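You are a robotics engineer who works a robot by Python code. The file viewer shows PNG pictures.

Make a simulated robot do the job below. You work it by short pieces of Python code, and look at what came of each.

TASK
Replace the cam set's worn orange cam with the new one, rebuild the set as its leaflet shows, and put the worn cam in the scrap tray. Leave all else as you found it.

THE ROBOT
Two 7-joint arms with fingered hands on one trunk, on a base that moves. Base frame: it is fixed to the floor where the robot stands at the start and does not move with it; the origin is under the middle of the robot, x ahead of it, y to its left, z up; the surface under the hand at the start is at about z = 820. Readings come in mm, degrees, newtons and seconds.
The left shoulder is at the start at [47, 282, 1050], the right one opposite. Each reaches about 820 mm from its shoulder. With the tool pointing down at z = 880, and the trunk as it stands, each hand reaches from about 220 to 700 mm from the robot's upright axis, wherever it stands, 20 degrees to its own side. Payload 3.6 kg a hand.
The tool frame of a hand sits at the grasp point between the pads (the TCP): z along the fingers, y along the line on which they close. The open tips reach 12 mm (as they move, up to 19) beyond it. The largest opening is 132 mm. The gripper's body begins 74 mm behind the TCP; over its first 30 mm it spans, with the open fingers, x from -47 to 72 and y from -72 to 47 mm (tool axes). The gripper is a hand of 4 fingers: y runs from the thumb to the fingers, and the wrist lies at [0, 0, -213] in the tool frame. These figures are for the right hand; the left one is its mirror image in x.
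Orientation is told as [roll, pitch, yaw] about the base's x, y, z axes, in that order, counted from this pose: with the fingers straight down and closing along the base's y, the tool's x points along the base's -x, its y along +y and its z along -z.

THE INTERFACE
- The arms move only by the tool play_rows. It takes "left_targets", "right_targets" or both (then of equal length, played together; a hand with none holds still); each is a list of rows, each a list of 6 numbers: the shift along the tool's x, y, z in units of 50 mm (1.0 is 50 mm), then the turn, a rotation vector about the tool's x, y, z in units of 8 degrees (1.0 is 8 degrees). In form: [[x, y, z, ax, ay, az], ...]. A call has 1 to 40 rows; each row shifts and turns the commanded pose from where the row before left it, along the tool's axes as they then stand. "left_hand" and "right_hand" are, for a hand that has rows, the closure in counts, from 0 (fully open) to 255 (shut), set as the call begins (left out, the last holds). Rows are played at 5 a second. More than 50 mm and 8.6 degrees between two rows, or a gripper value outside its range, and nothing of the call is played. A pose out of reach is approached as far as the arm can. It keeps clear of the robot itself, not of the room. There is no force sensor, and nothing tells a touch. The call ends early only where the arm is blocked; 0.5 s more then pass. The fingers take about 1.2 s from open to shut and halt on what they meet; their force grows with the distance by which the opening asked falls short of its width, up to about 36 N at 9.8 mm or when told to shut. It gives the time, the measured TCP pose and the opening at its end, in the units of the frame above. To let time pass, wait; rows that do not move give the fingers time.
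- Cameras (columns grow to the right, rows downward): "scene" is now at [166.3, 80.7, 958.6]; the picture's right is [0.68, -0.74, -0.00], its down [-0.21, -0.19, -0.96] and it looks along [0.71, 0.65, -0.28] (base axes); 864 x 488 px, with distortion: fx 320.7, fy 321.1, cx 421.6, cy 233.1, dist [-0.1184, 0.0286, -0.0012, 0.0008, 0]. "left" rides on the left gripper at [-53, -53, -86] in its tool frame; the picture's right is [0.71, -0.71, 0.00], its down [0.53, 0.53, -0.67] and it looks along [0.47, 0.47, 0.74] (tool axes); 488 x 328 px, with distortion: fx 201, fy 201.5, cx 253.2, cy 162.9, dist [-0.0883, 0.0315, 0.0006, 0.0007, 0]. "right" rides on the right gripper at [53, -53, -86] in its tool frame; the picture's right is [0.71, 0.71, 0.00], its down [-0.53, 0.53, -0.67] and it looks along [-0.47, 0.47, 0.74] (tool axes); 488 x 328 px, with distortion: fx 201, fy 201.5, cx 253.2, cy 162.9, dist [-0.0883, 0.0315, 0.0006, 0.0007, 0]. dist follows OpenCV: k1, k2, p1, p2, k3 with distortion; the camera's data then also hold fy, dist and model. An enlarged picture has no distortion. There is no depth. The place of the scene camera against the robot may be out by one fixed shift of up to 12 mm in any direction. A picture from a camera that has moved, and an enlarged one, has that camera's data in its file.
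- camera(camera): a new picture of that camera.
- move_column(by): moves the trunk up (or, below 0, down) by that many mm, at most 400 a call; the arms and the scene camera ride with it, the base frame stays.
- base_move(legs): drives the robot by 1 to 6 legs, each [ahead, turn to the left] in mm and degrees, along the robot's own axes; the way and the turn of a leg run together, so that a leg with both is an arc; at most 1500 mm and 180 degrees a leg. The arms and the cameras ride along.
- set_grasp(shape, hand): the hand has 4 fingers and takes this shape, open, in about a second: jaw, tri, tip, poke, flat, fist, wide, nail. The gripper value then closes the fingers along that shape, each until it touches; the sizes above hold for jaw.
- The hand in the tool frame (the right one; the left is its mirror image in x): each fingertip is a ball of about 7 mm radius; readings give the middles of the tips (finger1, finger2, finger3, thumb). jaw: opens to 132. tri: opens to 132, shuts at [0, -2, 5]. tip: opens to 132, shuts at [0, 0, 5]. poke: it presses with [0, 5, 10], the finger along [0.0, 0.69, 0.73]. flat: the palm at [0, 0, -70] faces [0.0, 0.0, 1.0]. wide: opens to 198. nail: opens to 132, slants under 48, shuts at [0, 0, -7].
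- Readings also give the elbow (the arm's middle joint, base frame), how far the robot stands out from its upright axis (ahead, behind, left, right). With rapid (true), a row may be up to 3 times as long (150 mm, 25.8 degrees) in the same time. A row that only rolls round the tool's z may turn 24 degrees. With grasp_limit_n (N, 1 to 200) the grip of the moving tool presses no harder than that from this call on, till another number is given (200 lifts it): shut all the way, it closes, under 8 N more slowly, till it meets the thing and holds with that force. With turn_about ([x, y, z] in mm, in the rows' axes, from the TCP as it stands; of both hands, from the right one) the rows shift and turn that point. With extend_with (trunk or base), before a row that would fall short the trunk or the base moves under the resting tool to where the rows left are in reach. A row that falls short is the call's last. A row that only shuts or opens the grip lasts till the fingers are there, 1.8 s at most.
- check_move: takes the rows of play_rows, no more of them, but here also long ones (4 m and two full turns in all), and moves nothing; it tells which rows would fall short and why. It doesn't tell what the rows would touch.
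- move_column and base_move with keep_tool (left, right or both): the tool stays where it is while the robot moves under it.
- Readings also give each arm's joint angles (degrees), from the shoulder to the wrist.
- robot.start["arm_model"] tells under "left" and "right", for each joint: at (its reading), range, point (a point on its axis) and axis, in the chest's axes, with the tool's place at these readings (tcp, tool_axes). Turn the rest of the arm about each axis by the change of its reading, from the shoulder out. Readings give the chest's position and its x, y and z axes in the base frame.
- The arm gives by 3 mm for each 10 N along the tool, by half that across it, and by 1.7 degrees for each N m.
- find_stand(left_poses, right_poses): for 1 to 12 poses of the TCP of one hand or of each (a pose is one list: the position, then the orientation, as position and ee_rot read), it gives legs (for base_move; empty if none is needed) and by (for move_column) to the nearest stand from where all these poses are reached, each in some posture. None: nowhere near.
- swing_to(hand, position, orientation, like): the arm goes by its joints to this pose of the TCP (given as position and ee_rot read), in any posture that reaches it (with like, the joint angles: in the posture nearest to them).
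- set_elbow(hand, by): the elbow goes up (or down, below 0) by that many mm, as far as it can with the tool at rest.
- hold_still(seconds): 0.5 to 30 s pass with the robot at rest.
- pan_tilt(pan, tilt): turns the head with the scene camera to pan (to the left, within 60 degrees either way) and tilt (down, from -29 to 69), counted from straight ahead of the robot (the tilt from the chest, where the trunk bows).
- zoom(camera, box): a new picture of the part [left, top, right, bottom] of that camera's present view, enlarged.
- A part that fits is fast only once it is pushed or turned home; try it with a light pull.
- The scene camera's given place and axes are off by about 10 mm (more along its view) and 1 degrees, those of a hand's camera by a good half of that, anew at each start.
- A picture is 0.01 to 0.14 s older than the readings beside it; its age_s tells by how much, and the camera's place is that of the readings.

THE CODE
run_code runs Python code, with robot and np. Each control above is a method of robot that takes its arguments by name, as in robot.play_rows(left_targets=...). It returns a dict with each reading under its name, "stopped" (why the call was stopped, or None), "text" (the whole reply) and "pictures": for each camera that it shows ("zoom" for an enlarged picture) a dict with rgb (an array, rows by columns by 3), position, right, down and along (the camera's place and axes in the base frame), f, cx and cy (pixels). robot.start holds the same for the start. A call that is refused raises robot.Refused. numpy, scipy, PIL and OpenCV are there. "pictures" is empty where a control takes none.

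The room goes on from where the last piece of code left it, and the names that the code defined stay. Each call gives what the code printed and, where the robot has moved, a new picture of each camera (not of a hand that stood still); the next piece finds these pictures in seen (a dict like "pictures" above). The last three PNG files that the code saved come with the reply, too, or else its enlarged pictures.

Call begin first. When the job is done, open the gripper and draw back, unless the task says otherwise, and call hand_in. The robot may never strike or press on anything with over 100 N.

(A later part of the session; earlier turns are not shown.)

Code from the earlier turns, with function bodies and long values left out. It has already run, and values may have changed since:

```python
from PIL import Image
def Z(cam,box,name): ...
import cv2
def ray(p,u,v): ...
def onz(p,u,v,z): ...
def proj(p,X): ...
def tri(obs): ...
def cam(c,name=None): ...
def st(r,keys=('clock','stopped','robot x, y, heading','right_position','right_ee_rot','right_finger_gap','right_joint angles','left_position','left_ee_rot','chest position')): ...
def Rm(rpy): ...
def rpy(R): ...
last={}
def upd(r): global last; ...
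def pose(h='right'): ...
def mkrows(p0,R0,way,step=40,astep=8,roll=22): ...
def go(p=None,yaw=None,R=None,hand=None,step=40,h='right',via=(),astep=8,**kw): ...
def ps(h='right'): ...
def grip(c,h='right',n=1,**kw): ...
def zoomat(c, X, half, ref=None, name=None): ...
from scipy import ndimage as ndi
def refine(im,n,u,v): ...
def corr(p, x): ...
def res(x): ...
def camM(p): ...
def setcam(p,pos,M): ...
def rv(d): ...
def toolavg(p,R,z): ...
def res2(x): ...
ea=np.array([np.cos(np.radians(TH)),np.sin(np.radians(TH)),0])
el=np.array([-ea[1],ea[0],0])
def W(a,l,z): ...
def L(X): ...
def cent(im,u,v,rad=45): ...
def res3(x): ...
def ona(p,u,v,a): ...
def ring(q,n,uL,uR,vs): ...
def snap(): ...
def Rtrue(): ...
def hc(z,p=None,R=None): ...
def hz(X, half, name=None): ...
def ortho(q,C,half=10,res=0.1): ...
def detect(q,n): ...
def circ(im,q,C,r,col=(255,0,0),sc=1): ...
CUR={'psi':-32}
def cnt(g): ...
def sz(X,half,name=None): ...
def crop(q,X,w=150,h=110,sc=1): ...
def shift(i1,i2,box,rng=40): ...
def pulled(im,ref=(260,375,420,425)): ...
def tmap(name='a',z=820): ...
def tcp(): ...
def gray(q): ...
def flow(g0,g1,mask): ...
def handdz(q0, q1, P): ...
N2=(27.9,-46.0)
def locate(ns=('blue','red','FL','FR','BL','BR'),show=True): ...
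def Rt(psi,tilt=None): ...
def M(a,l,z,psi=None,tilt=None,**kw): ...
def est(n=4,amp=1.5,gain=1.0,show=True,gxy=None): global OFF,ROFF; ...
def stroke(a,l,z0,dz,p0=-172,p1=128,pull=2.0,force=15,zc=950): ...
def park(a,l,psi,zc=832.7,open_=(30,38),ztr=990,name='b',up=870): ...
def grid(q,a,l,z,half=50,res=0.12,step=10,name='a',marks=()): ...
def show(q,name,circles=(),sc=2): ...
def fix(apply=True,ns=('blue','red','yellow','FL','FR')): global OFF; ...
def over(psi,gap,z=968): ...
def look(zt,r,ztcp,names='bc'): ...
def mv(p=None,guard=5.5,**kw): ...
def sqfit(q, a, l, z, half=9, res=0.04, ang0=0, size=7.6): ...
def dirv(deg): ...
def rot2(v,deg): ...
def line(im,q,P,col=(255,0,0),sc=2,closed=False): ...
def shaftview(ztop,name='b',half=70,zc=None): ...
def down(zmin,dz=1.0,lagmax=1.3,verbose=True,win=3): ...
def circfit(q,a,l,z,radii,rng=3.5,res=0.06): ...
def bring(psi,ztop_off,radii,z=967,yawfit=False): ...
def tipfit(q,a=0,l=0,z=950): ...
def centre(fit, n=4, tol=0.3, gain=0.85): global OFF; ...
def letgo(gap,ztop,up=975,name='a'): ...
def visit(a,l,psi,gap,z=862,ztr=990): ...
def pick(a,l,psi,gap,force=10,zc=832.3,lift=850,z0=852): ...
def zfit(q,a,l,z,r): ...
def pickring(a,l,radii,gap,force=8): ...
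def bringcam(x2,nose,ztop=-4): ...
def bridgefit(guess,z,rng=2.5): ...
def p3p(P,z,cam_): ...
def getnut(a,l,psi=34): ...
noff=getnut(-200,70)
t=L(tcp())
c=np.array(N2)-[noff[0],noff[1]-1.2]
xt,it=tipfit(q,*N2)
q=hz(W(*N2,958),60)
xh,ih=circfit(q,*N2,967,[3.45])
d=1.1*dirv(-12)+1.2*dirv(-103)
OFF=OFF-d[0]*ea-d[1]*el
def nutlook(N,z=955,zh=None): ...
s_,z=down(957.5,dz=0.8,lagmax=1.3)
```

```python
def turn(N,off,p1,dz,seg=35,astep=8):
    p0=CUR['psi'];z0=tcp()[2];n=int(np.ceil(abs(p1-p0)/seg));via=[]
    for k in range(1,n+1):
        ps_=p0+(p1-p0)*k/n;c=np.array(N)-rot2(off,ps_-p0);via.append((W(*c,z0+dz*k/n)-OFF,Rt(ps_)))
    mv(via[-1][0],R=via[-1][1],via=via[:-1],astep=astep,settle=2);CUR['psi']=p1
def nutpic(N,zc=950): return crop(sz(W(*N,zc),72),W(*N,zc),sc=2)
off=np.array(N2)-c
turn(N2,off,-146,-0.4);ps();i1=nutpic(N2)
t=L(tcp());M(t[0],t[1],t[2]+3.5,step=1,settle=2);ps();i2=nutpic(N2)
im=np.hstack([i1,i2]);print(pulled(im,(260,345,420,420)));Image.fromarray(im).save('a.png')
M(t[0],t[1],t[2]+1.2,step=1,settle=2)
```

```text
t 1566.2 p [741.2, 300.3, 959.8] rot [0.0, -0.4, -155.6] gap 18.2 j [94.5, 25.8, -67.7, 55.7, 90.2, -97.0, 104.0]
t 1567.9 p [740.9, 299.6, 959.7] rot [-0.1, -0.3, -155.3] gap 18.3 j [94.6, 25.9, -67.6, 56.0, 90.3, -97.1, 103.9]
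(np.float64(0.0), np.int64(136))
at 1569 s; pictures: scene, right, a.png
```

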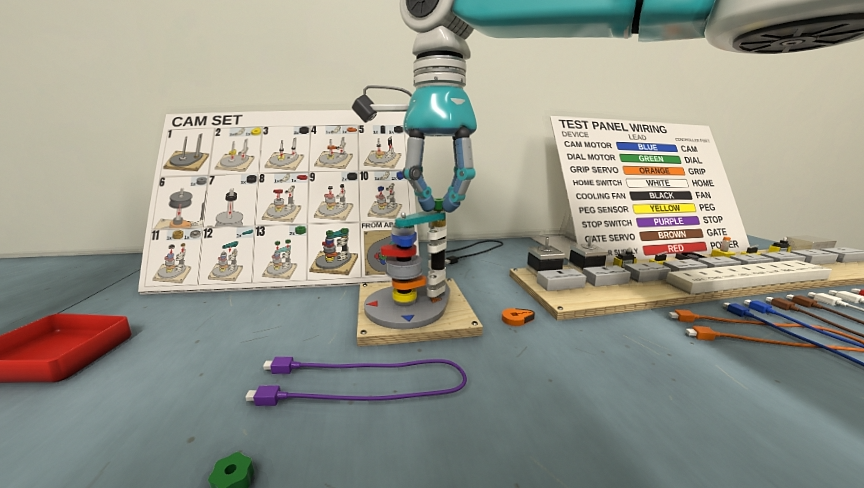

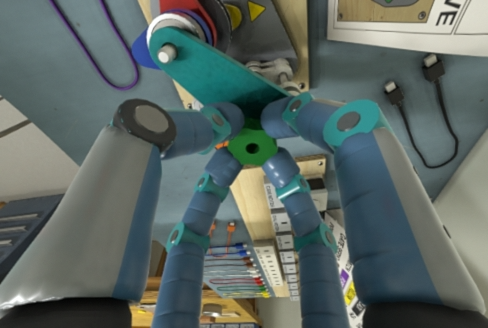

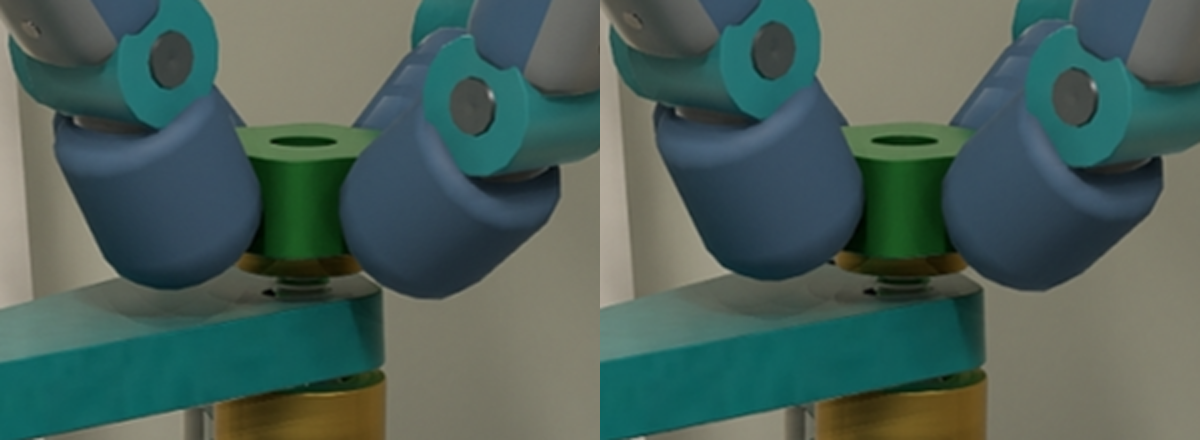

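```python
def lobes(N,zt):
    q=hz(W(*N,zt),50);x,_=circfit(q,*N,zt,[3.45],rng=3,res=0.1)
    im,P=ortho(q,W(x[0],x[1],zt),16,0.1);f=im.astype(float);g=(f[...,1]>1.12*f[...,0]+4)&(f[...,1]>1.18*f[...,2]+4)
    c0=(len(g)-1)/2;cv=L(q['position'])[:2]-x[:2];az=np.degrees(np.arctan2(cv[1],cv[0]))
    TH_=az+180+np.arange(-85,86,2.);rs=np.arange(8,15,0.05);R_=[]
    for th in TH_:
        d=dirv(th);v=ndi.map_coordinates(g.astype(float),[c0-d[0]*rs/0.1,c0-d[1]*rs/0.1],order=1);R_.append(8+v.sum()*0.05)
    R_=np.array(R_);t=np.radians(TH_);A=np.c_[np.ones_like(t),np.cos(6*t),np.sin(6*t),np.cos(t),np.sin(t)]
    k=np.linalg.lstsq(A,R_,rcond=None)[0];ph=np.degrees(np.arctan2(k[2],k[1]))/6
    return ph%60,np.hypot(k[1],k[2]),x,q
def wrap60(x): return (x+30)%60-30
def screw(N,ztop,p0=124,p1=-176,chunk=60,force=12,lagstop=12):
    grip(cnt(34));M(*N,ztop+2.6,p0);est(gain=0.8,gxy=0.3,show=False);M(*N,ztop+2.6)
    ph,A,x,q=lobes(N,ztop);grip(255,grasp_limit_n=force);grip(255,n=1)
    ph0,A,x,q=lobes(N,ztop);out=[];lag=0;tot=0;php=ph0
    while CUR['psi']>p1+1:
        d=min(chunk,CUR['psi']-p1);turn(N,np.zeros(2),CUR['psi']-d,-d/360)
        ph,A,x,q=lobes(N,ztop-(tot+d)/360);l_=wrap60(ph-php+d);php=ph;lag+=l_;tot+=d;out.append((round(CUR['psi']),round(l_,1),round(A,2)))
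        if lag>lagstop: break
    print(out,'lag',round(lag,1));return lag,tot,q
zt2=957.9;ims=[]
for k in range(2):
    lag,tot,q=screw(N2,zt2,chunk=50);zt2-=tot/360
    M(*N2,zt2+2.6,-146,hand=cnt(34));ims.append(nutpic(N2))
    if lag>12: break
Image.fromarray(np.hstack(ims)).save('a.png');Image.fromarray(q['rgb']).save('b.png')
```

```text
[(74, np.float64(1.3), np.float64(0.65)), (24, np.float64(0.1), np.float64(0.54)), (-26, np.float64(0.8), np.float64(0.57)), (-76, np.float64(0.3), np.float64(0.55)), (-126, np.float64(-0.6), np.float64(0.53)), (-176, np.float64(-1.0), np.float64(0.52))] lag 0.9
[(74, np.float64(2.1), np.float64(0.59)), (24, np.float64(0.4), np.float64(0.54)), (-26, np.float64(0.9), np.float64(0.56)), (-76, np.float64(0.2), np.float64(0.55)), (-126, np.float64(1.4), np.float64(0.49)), (-176, np.float64(-0.2), np.float64(0.5))] lag 4.7
at 1628 s; pictures: scene, right, a.png, b.png
```

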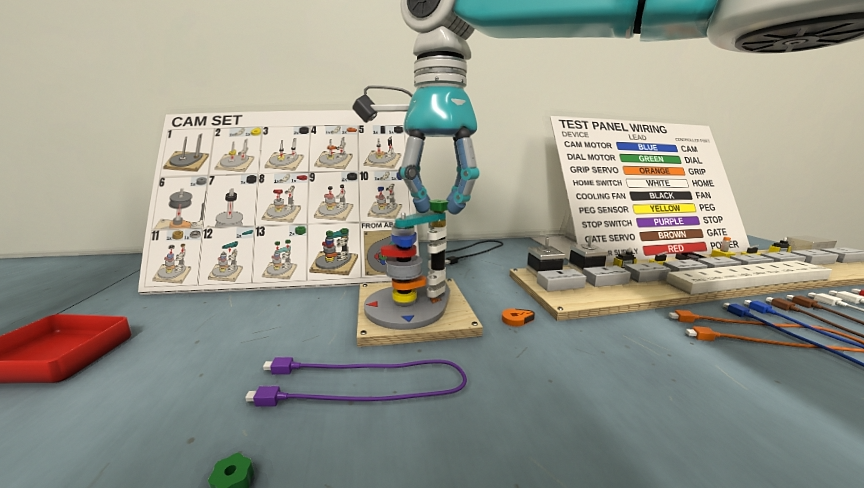

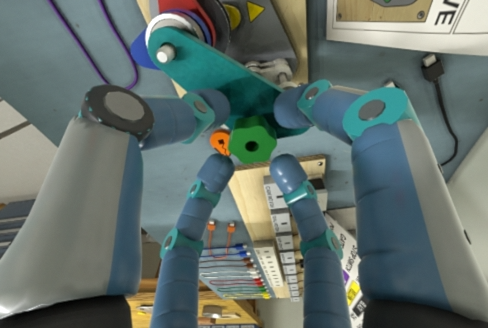

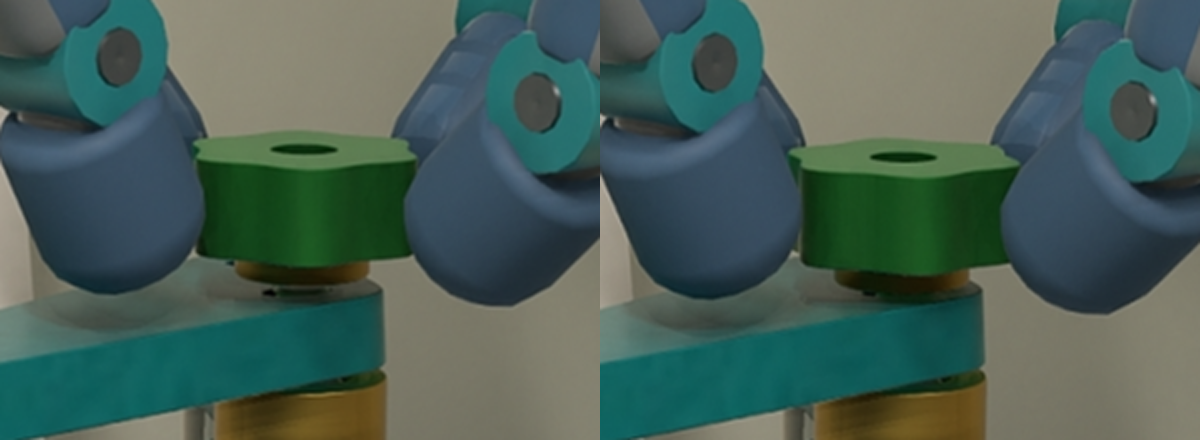

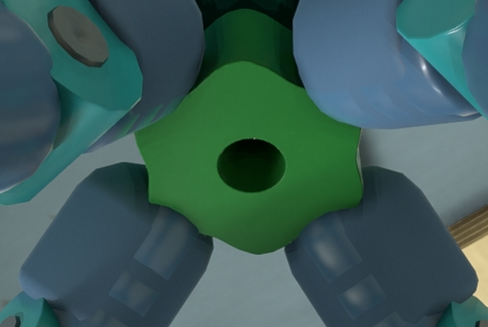

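```python
ims=[]
for k in range(3):
    lag,tot,q=screw(N2,zt2,chunk=25,force=15,lagstop=16);zt2=max(zt2-(tot-lag)/360,955.0)
    if lag>16: break
    M(*N2,zt2+2.6,-146,hand=cnt(34));ims.append(nutpic(N2))
ps();ims.append(nutpic(N2));print(zt2,tot)
Image.fromarray(np.hstack(ims)).save('a.png');Image.fromarray(q['rgb']).save('b.png')
```

```text
[(99, np.float64(1.6), np.float64(0.45)), (74, np.float64(0.4), np.float64(0.45)), (49, np.float64(0.4), np.float64(0.43)), (24, np.float64(-0.4), np.float64(0.44)), (-1, np.float64(-0.4), np.float64(0.46)), (-26, np.float64(0.8), np.float64(0.51)), (-51, np.float64(0.3), np.float64(0.52)), (-76, np.float64(1.3), np.float64(0.5)), (-101, np.float64(2.3), np.float64(0.47)), (-126, np.float64(0.3), np.float64(0.44)), (-151, np.float64(-0.5), np.float64(0.45)), (-176, np.float64(0.3), np.float64(0.46))] lag 6.3
[(99, np.float64(-1.5), np.float64(0.43)), (74, np.float64(0.0), np.float64(0.45)), (49, np.float64(0.3), np.float64(0.46)), (24, np.float64(-0.8), np.float64(0.51)), (-1, np.float64(0.6), np.float64(0.49)), (-26, np.float64(-0.2), np.float64(0.58)), (-51, np.float64(-0.3), np.float64(0.57)), (-76, np.float64(0.2), np.float64(0.56)), (-101, np.float64(0.7), np.float64(0.56)), (-126, np.float64(-0.2), np.float64(0.54)), (-151, np.float64(0.1), np.float64(0.55)), (-176, np.float64(1.0), np.float64(0.49))] lag -0.0
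[(99, np.float64(6.4), np.float64(0.34)), (74, np.float64(3.8), np.float64(0.29)), (49, np.float64(8.2), np.float64(0.28))] lag 18.3
t 1716.3 p [741.8, 299.8, 957.6] rot [-0.4, -0.4, 40.2] gap 19.8 j [94.6, 26.5, -67.0, 57.3, 89.7, -97.1, -90.9]
955.0 75
at 1716 s; pictures: scene, right, a.png, b.png
```

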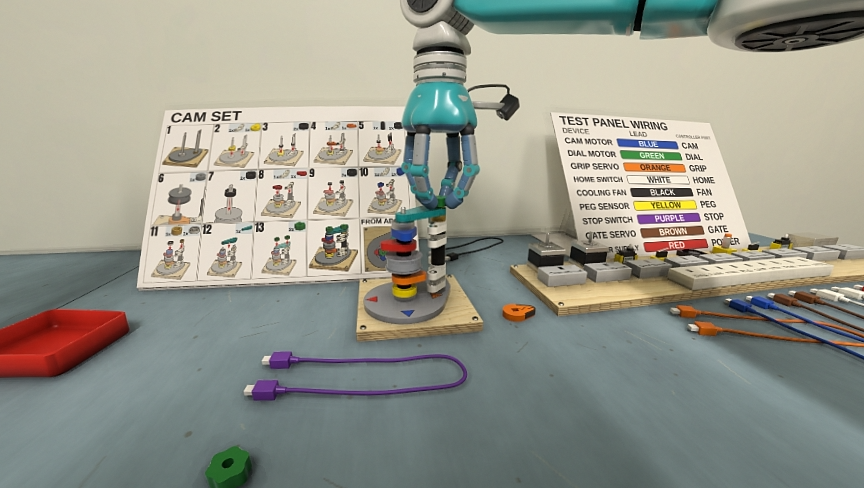

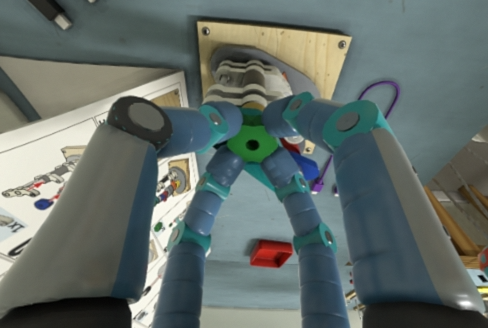

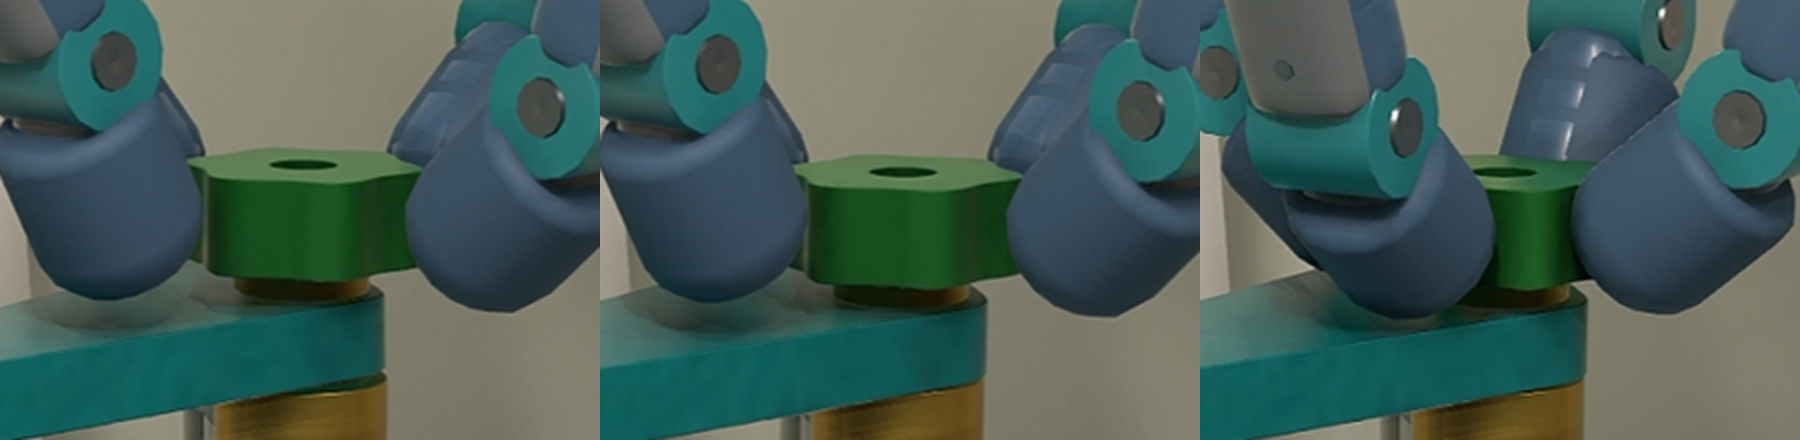

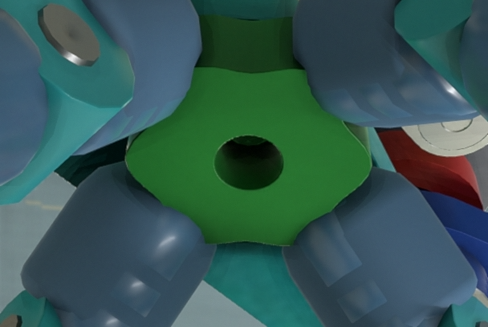

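```python
def snug(N,zt,n=8,d=12):
    php=lobes(N,zt)[0];out=[];still=0
    for k in range(n):
        turn(N,np.zeros(2),CUR['psi']-d,0,astep=4)
        ph,A,x,q=lobes(N,zt);m=-wrap60(ph-php);php=ph;out.append((round(CUR['psi']),round(float(m),1),round(float(A),2),last['right_ee_rot'][2]))
        still=still+1 if m<0.3*d else 0
        if still>=2: break
    print('nut turned by',out);return q
q=snug(N2,955.2);Image.fromarray(q['rgb']).save('b.png');ps()
```

```text
nut turned by [(37, 6.0, 0.38, 28.3), (25, 6.6, 0.51, 16.2), (13, 9.1, 0.48, 4.3), (1, 5.7, 0.42, -8.0), (-11, 2.4, 0.61, -19.6), (-23, -0.9, 0.35, -31.9)]
t 1725.3 p [740.7, 299.5, 956.9] rot [0.2, -0.1, -31.9] gap 20.5 j [95.8, 26.9, -70.1, 57.1, 92.6, -95.6, -19.2]
at 1725 s; pictures: scene, right, b.png
```

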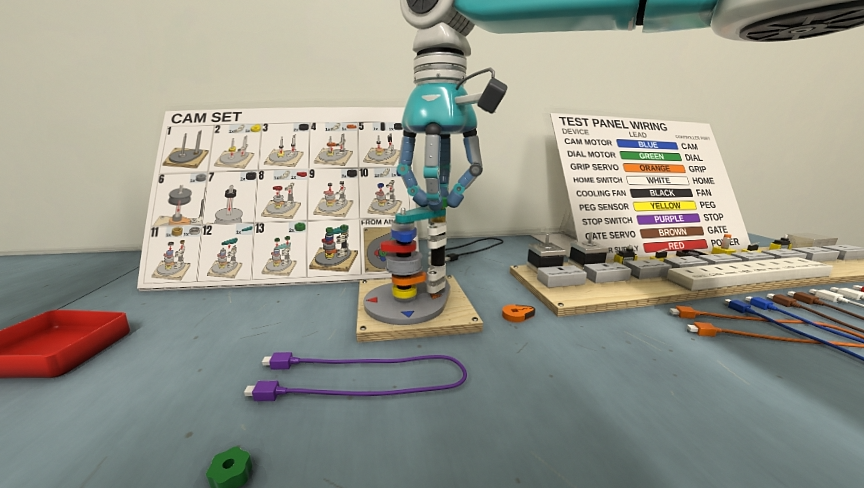

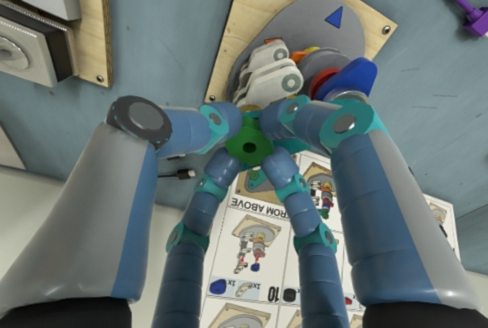

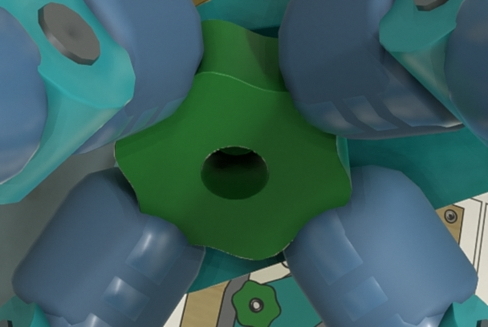

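```python
grip(cnt(35),n=2);M(*N2,965,step=3);M(*N2,990)
s_=sz(W(15,-25,945),72,'c')
M(-120,60,990,34)
M(-200,130,930);
def getnut(a,l,psi=34,ztr=930):
    visit(a,l,psi,38,z=860,ztr=ztr)
    q=hz(W(a,l,833),50);x,im=circfit(q,a,l,832.8,[3.45],rng=4);print(x)
    pick(x[0],x[1],psi,36,force=12,zc=835,lift=855)
    q=hz(W(*x[:2],853),50,'b');x2,im2=circfit(q,*x[:2],854,[3.45]);print(x2,L(tcp()))
    Image.fromarray(np.hstack([cv2.resize(im,(300,300)),cv2.resize(im2,(300,300))])).save('a.png');return x2[:2]-L(tcp())[:2]
noff=getnut(-199.5,130)
```

```text
est [ 0.19  1.33  0.72  0.05 -0.11  0.4 ]
[-199.24  130.36    1.01]
z 833.8 gap 19.7 19.7 [[15.9, -0.5, 5.1], [-0.1, 15.6, 4.8], [-15.3, -0.6, 5.2], [0.4, -14.9, 5.0]]
[-199.95  130.82    1.01] [-199.24  130.36  855.  ]
at 1746 s; pictures: scene, right, c.png, b.png, a.png
```

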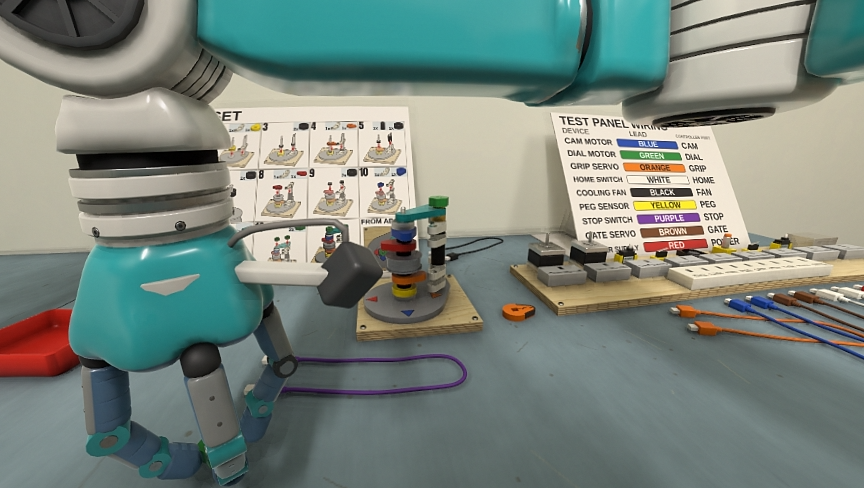

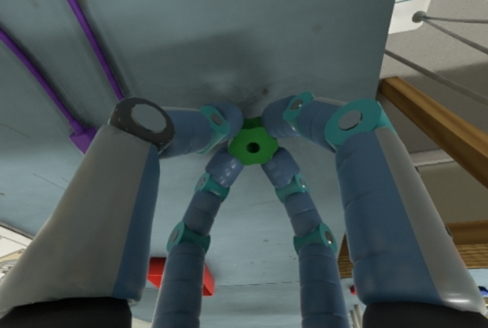

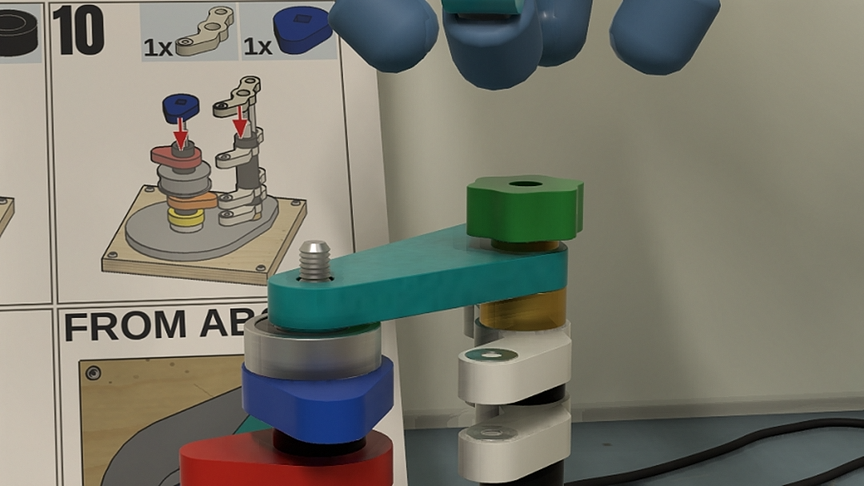

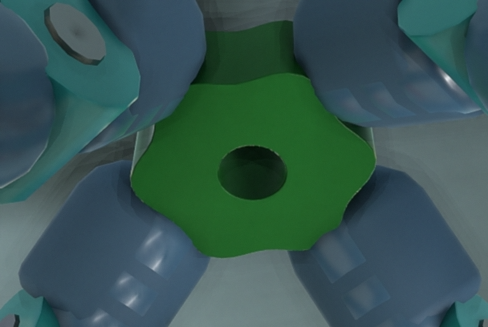

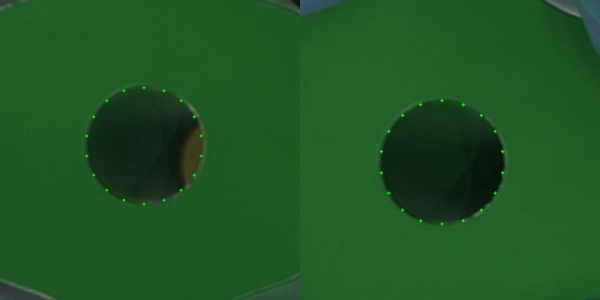

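```python
N1=(0.,0.)
t=L(tcp());M(t[0],t[1],930,step=20);M(-120,60,990,step=20);M(*N1,990,38,step=20);M(*N1,980);est(6)
off=rot2(noff,4);c=np.array(N1)-off;M(*c,980,settle=2);locate()
q=hz(W(*N1,950),41);xt,it=tipfit(q,*N1);print('tip',xt);Image.fromarray(np.hstack([q['rgb'],cv2.resize(it,(327,327))])).save('a.png')
M(*c,967,settle=2);nutlook(N1)
```

```text
est [ 0.01 -1.   -1.14  0.01 -0.22 -0.4 ]
[('blue', [0.3, 0.4])]
tip [ 1.39 -0.99  0.86]
at 1760 s; pictures: scene, right, a.png, b.png, c.png
```

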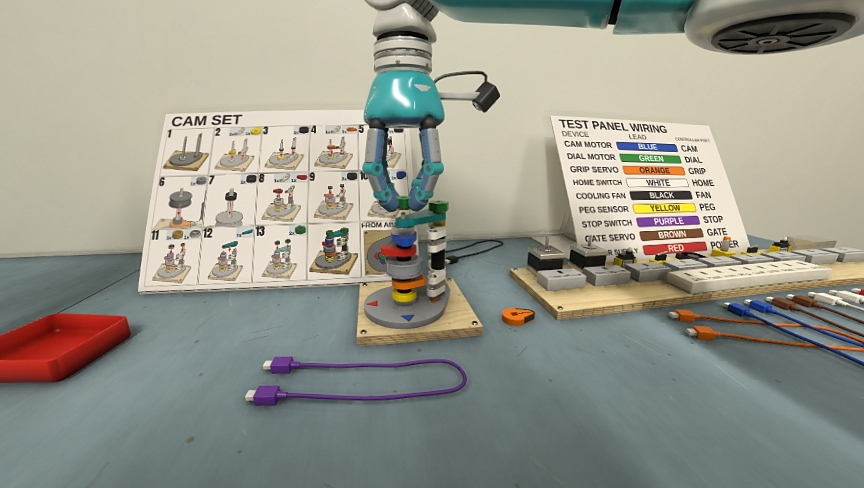

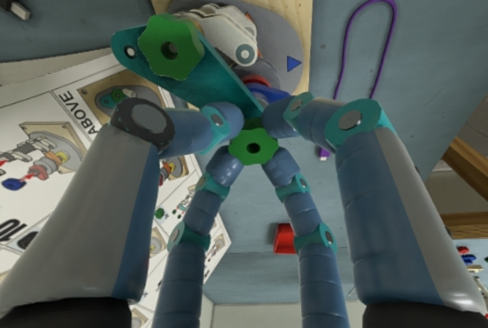

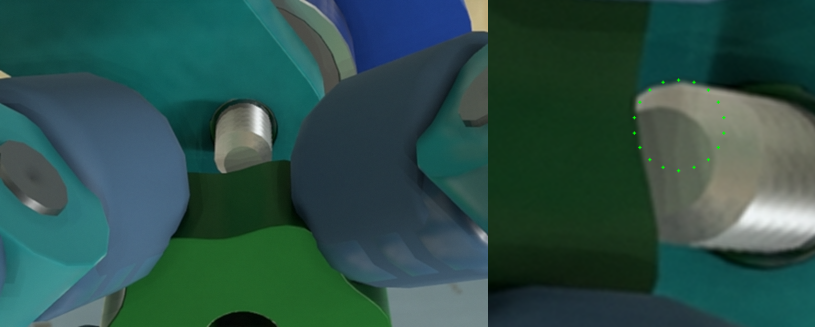

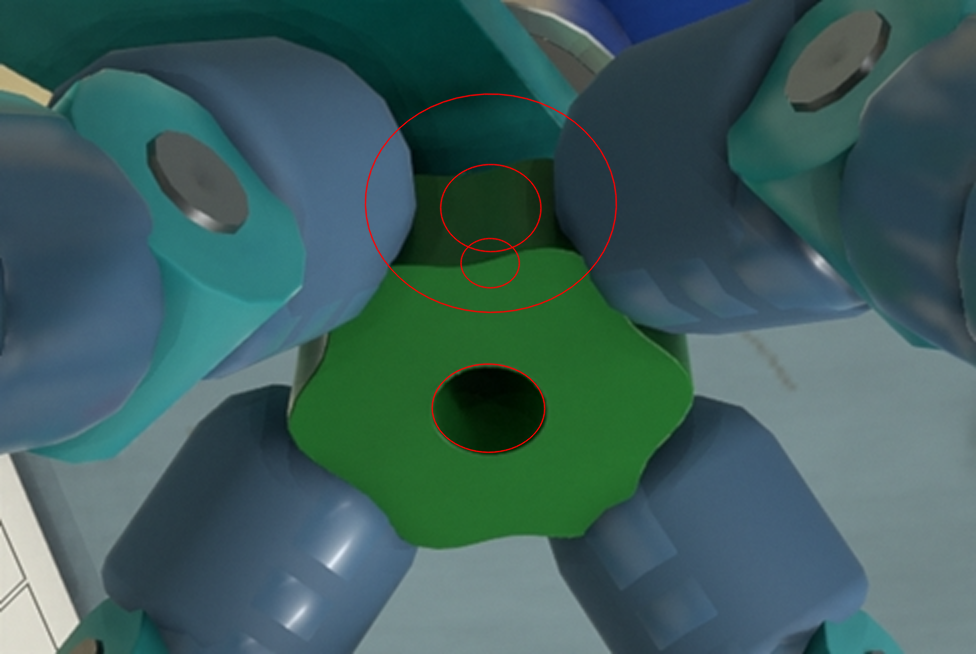

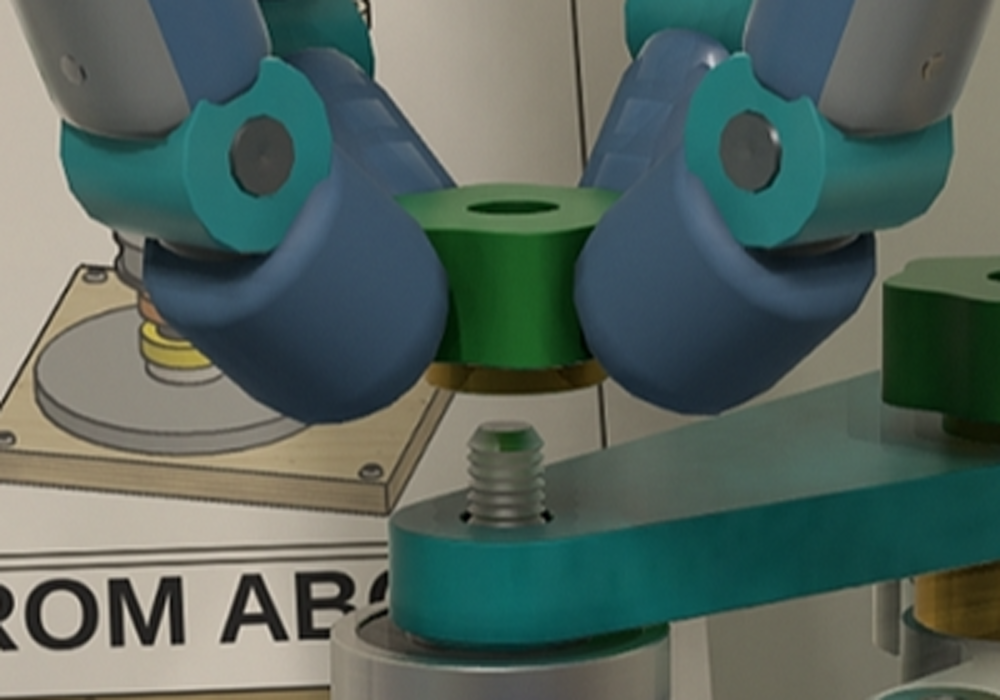

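```python
d=0.9*dirv(83);OFF=OFF-d[0]*ea-d[1]*el
M(*c,966,settle=2)
s_,z=down(957.5,dz=0.8,lagmax=1.4);ps();nutlook(N1)
```

```text
[(965.2, -1.3), (964.4, -1.0), (963.6, -0.16), (962.8, -0.92), (962.0, -1.28), (961.2, 0.1), (960.4, -0.25)] total -4.81 STALL
t 1765.2 p [721.6, 348.9, 960.9] rot [0.0, 0.0, 28.7] gap 19.2 j [94.6, 22.3, -65.3, 60.4, 88.8, -98.2, -72.4]
at 1765 s; pictures: scene, right, b.png, c.png
```

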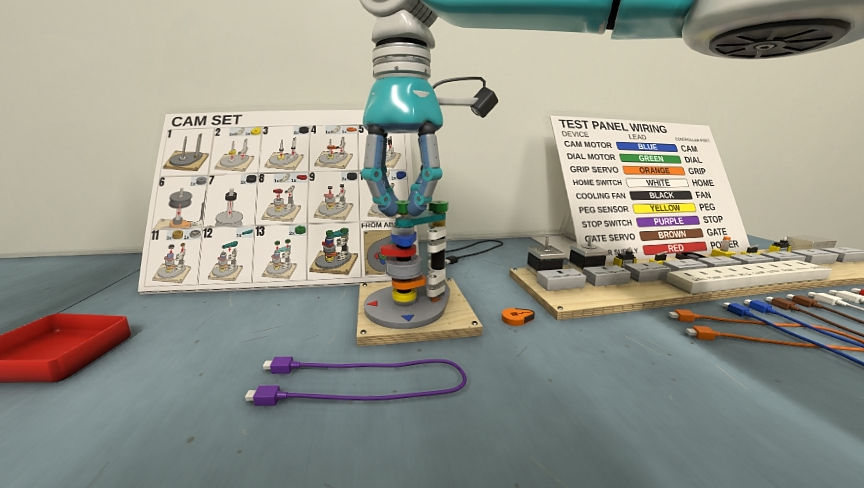

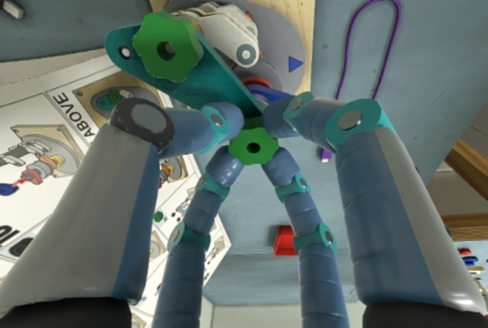

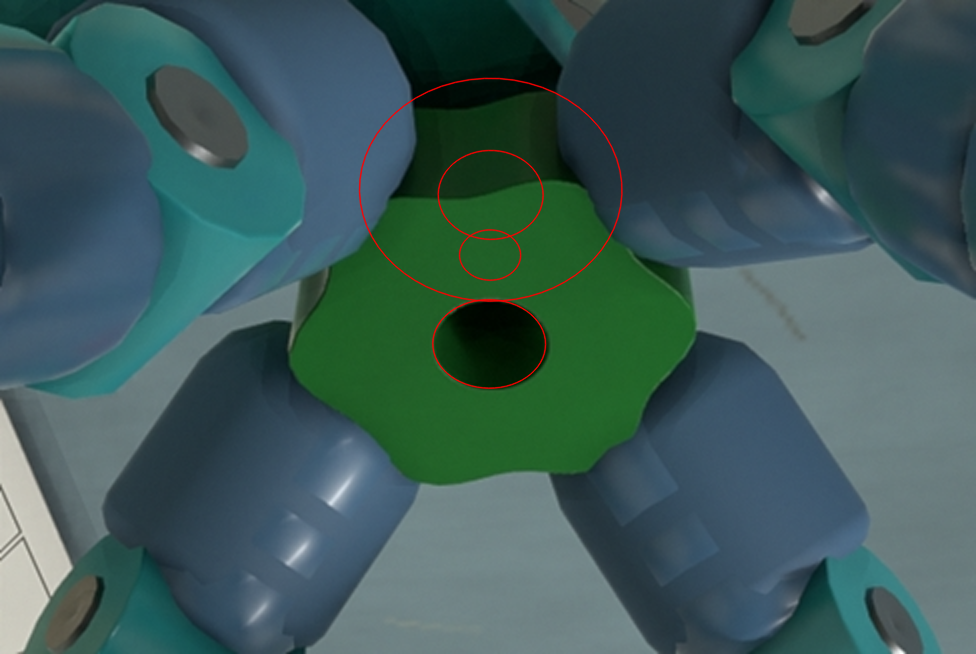

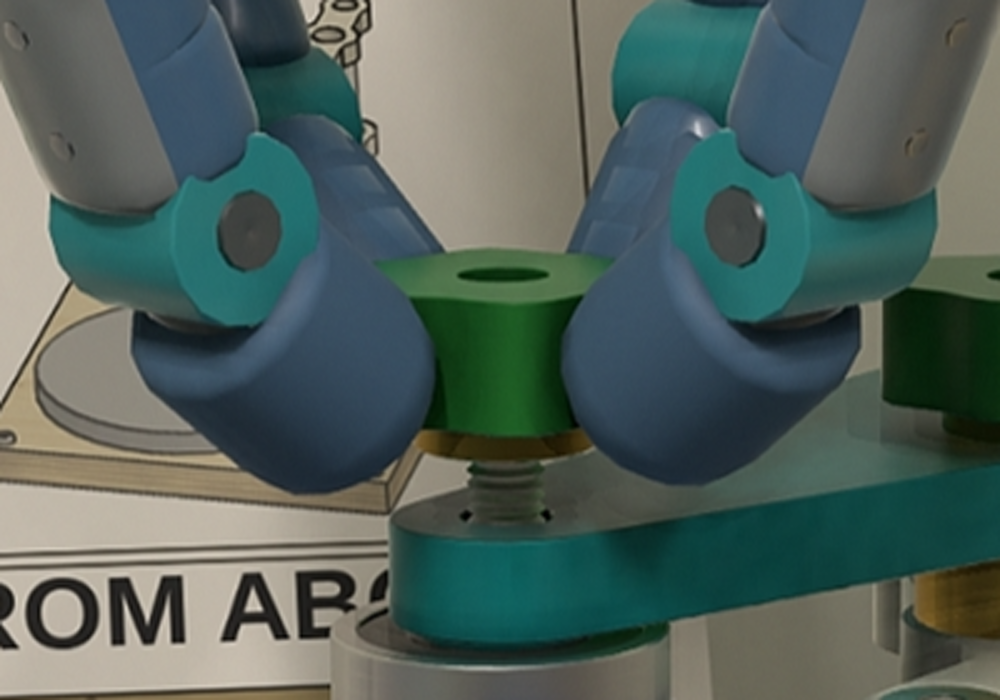

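```python
t=L(tcp());M(t[0],t[1],t[2]-0.6)
turn(N1,off,-142,-0.5);ps();i1=nutpic(N1)
t=L(tcp());M(t[0],t[1],t[2]+3.5,step=1,settle=2);ps();i2=nutpic(N1)
im=np.hstack([i1,i2]);print(pulled(im));Image.fromarray(im).save('a.png')
M(t[0],t[1],t[2]+1.2,step=1,settle=2);
```

```text
t 1771.4 p [720.7, 349.2, 961.6] rot [-0.2, -0.3, -151.4] gap 20.0 j [94.0, 21.9, -64.0, 60.2, 87.7, -99.2, 107.6]
t 1772.7 p [720.8, 349.2, 962.1] rot [-0.2, -0.4, -151.3] gap 20.0 j [94.1, 21.8, -63.9, 60.1, 87.8, -99.3, 107.5]
(np.float64(0.0970873786407767), np.int64(105))
at 1774 s; pictures: scene, right, a.png
```

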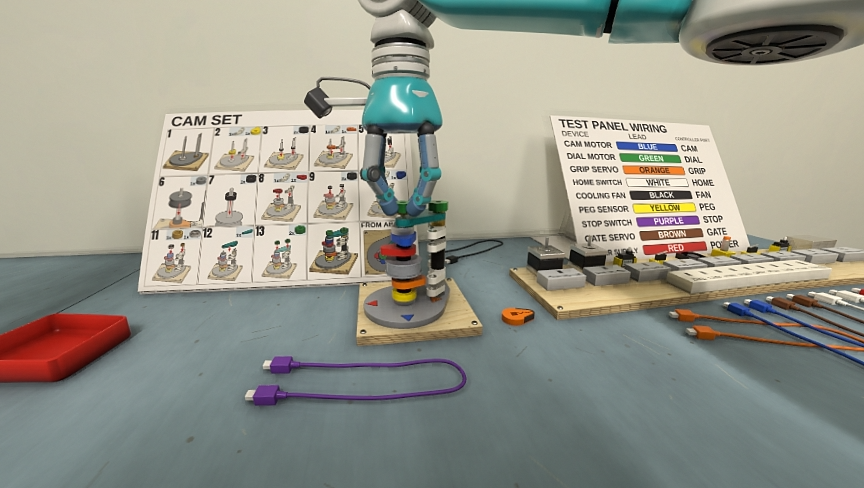

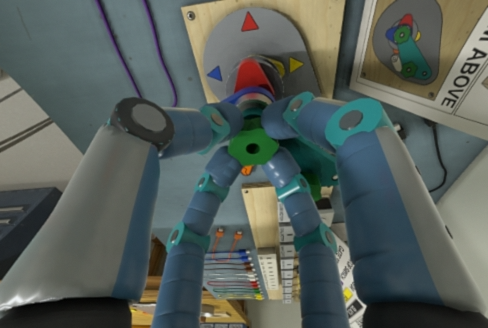

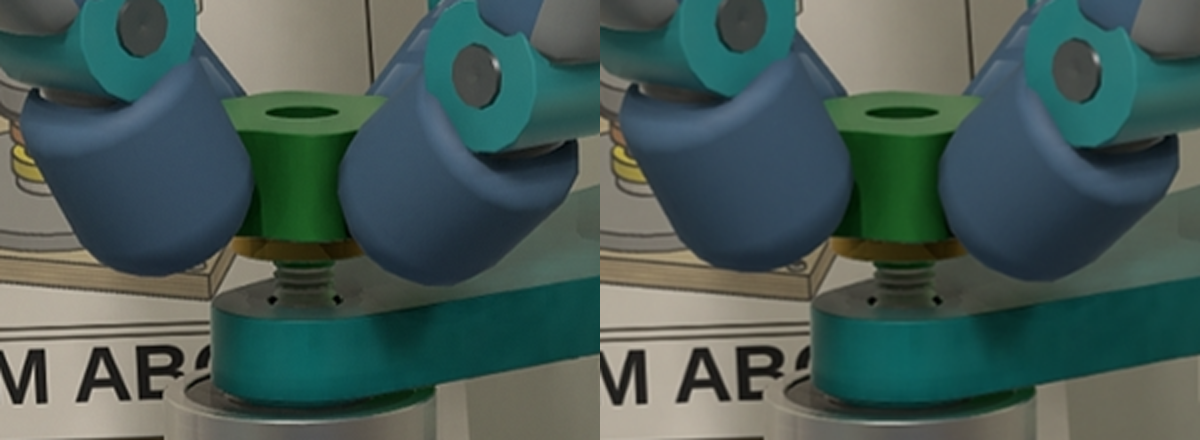

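```python
zt1=960.6;ims=[]
for k in range(3):
    lag,tot,q=screw(N1,zt1,p0=128,p1=-172,chunk=50,lagstop=25);zt1-=tot/360
    M(*N1,zt1+2.6,-142,hand=cnt(34));ims.append(nutpic(N1))
    if lag>25: break
print(zt1);Image.fromarray(np.hstack(ims)).save('a.png');Image.fromarray(q['rgb']).save('b.png')
```

```text
[(78, np.float64(-0.9), np.float64(0.58)), (28, np.float64(0.4), np.float64(0.48)), (-22, np.float64(-0.0), np.float64(0.46)), (-72, np.float64(0.3), np.float64(0.47)), (-122, np.float64(2.1), np.float64(0.5)), (-172, np.float64(-1.1), np.float64(0.45))] lag 0.7
[(78, np.float64(0.7), np.float64(0.46)), (28, np.float64(1.3), np.float64(0.4)), (-22, np.float64(2.5), np.float64(0.47)), (-72, np.float64(-0.4), np.float64(0.43)), (-122, np.float64(1.1), np.float64(0.52)), (-172, np.float64(0.9), np.float64(0.42))] lag 6.1
[(78, np.float64(-0.3), np.float64(0.32)), (28, np.float64(2.1), np.float64(0.38)), (-22, np.float64(-0.8), np.float64(0.37)), (-72, np.float64(-0.4), np.float64(0.35)), (-122, np.float64(2.1), np.float64(0.47)), (-172, np.float64(-0.3), np.float64(0.41))] lag 2.4
958.0999999999999
at 1865 s; pictures: scene, right, a.png, b.png
```

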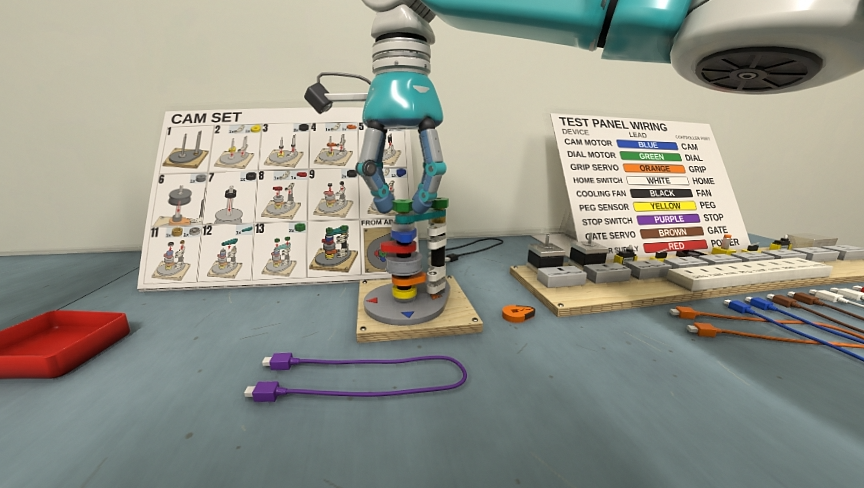

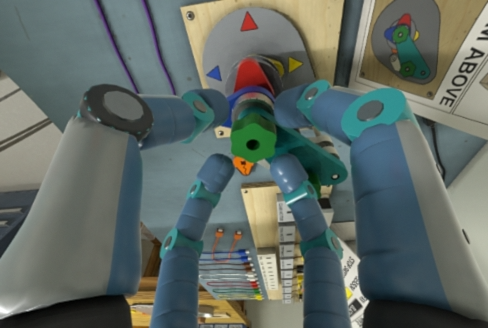

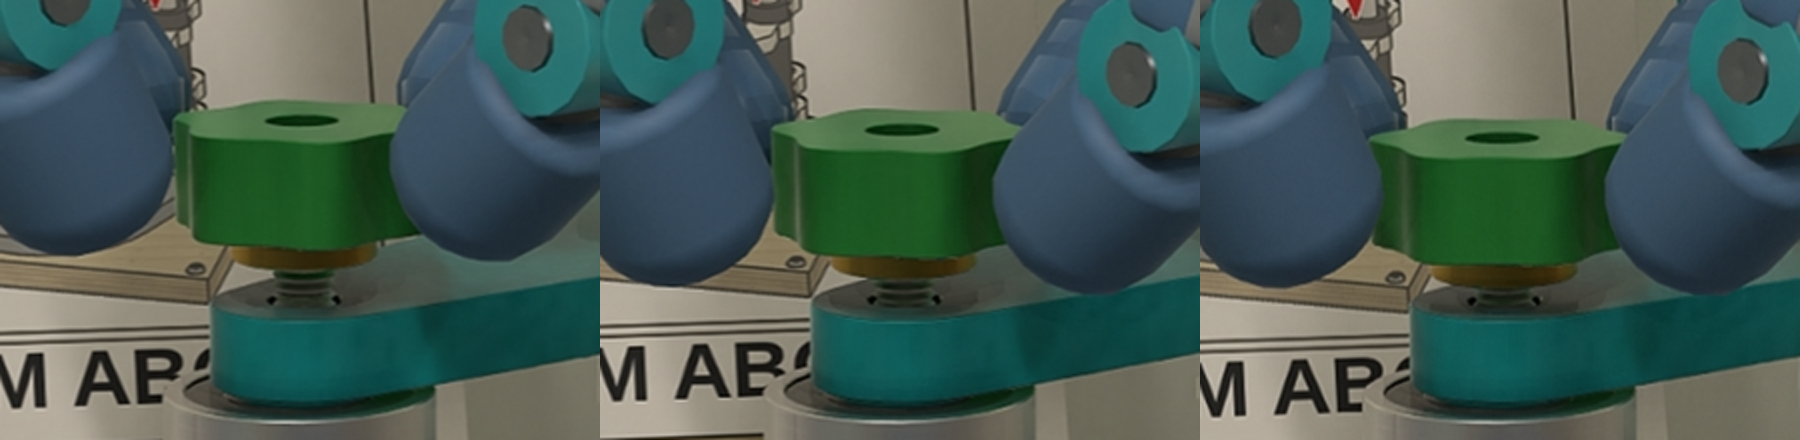

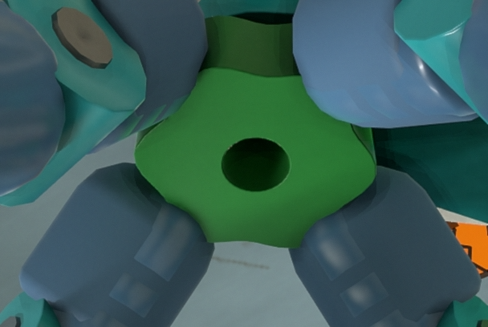

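```python
ims=[]
for k in range(3):
    lag,tot,q=screw(N1,zt1,p0=128,p1=-172,chunk=25,force=15,lagstop=16);zt1=max(zt1-(tot-lag)/360,955.0)
    if lag>16: break
    M(*N1,zt1+2.6,-142,hand=cnt(34));ims.append(nutpic(N1))
ps();ims.append(nutpic(N1));print(zt1,tot)
Image.fromarray(np.hstack(ims[-3:])).save('a.png');Image.fromarray(q['rgb']).save('b.png')
```

```text
[(103, np.float64(-1.2), np.float64(0.47)), (78, np.float64(0.1), np.float64(0.45)), (53, np.float64(0.4), np.float64(0.46)), (28, np.float64(0.3), np.float64(0.49)), (3, np.float64(-0.4), np.float64(0.45)), (-22, np.float64(0.2), np.float64(0.48)), (-47, np.float64(-0.8), np.float64(0.45)), (-72, np.float64(0.0), np.float64(0.4)), (-97, np.float64(-1.5), np.float64(0.33)), (-122, np.float64(-0.2), np.float64(0.4)), (-147, np.float64(0.7), np.float64(0.39)), (-172, np.float64(-0.1), np.float64(0.4))] lag -2.3
[(103, np.float64(1.0), np.float64(0.41)), (78, np.float64(0.2), np.float64(0.43)), (53, np.float64(0.8), np.float64(0.42)), (28, np.float64(-0.6), np.float64(0.41)), (3, np.float64(-0.4), np.float64(0.35)), (-22, np.float64(0.2), np.float64(0.37)), (-47, np.float64(0.0), np.float64(0.32)), (-72, np.float64(0.0), np.float64(0.31)), (-97, np.float64(0.5), np.float64(0.23)), (-122, np.float64(-1.3), np.float64(0.3)), (-147, np.float64(0.1), np.float64(0.34)), (-172, np.float64(2.0), np.float64(0.34))] lag 2.7
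[(103, np.float64(3.1), np.float64(0.2)), (78, np.float64(0.4), np.float64(0.27)), (53, np.float64(-1.4), np.float64(0.29)), (28, np.float64(-0.1), np.float64(0.32)), (3, np.float64(-2.4), np.float64(0.4)), (-22, np.float64(-0.1), np.float64(0.4)), (-47, np.float64(3.4), np.float64(0.38)), (-72, np.float64(2.9), np.float64(0.41)), (-97, np.float64(1.4), np.float64(0.39)), (-122, np.float64(-2.8), np.float64(0.37)), (-147, np.float64(-0.7), np.float64(0.36)), (-172, np.float64(2.1), np.float64(0.47))] lag 5.9
t 1967.5 p [720.8, 349.1, 960.0] rot [-0.1, -0.3, -151.9] gap 35.1 j [88.5, 18.5, -53.0, 60.0, 76.6, -105.2, 107.0]
955.6173221649791 300
at 1968 s; pictures: scene, a.png, b.png
```

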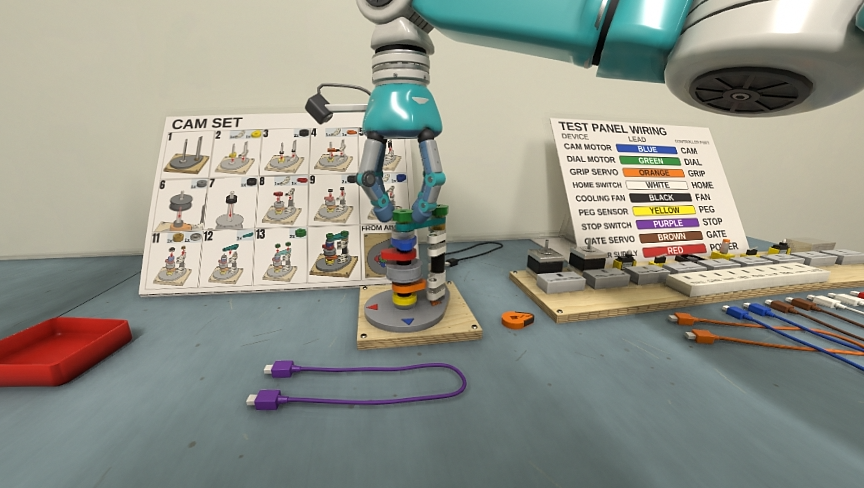

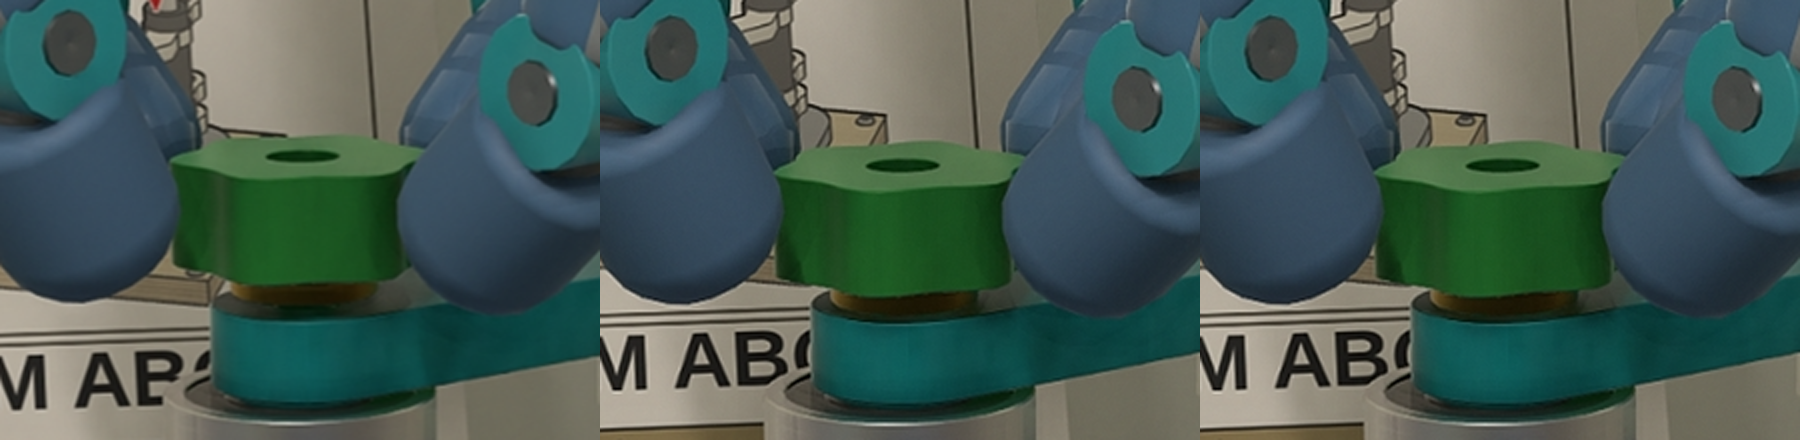

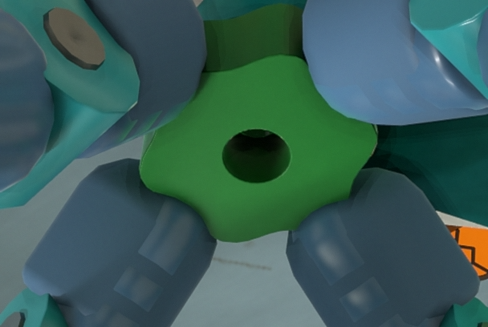

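```python
ims=[]
for k in range(2):
    lag,tot,q=screw(N1,zt1,p0=128,p1=-172,chunk=25,force=15,lagstop=16);zt1=max(zt1-(tot-lag)/360,954.6)
    if lag>16: break
    M(*N1,zt1+2.6,-142,hand=cnt(34));ims.append(nutpic(N1))
ps();ims.append(nutpic(N1));print(zt1,tot)
Image.fromarray(np.hstack(ims[-3:])).save('a.png');Image.fromarray(q['rgb']).save('b.png')
```

```text
[(103, np.float64(1.2), np.float64(0.36)), (78, np.float64(0.1), np.float64(0.45)), (53, np.float64(0.6), np.float64(0.45)), (28, np.float64(2.9), np.float64(0.43)), (3, np.float64(5.3), np.float64(0.46)), (-22, np.float64(1.9), np.float64(0.42)), (-47, np.float64(2.7), np.float64(0.43)), (-72, np.float64(1.5), np.float64(0.36))] lag 16.0
t 1993.4 p [721.1, 349.9, 958.2] rot [0.1, 0.0, -81.0] gap 19.1 j [88.2, 19.1, -54.2, 61.1, 77.3, -103.9, 36.7]
955.1063409151753 200
at 1993 s; pictures: scene, right, a.png, b.png
```

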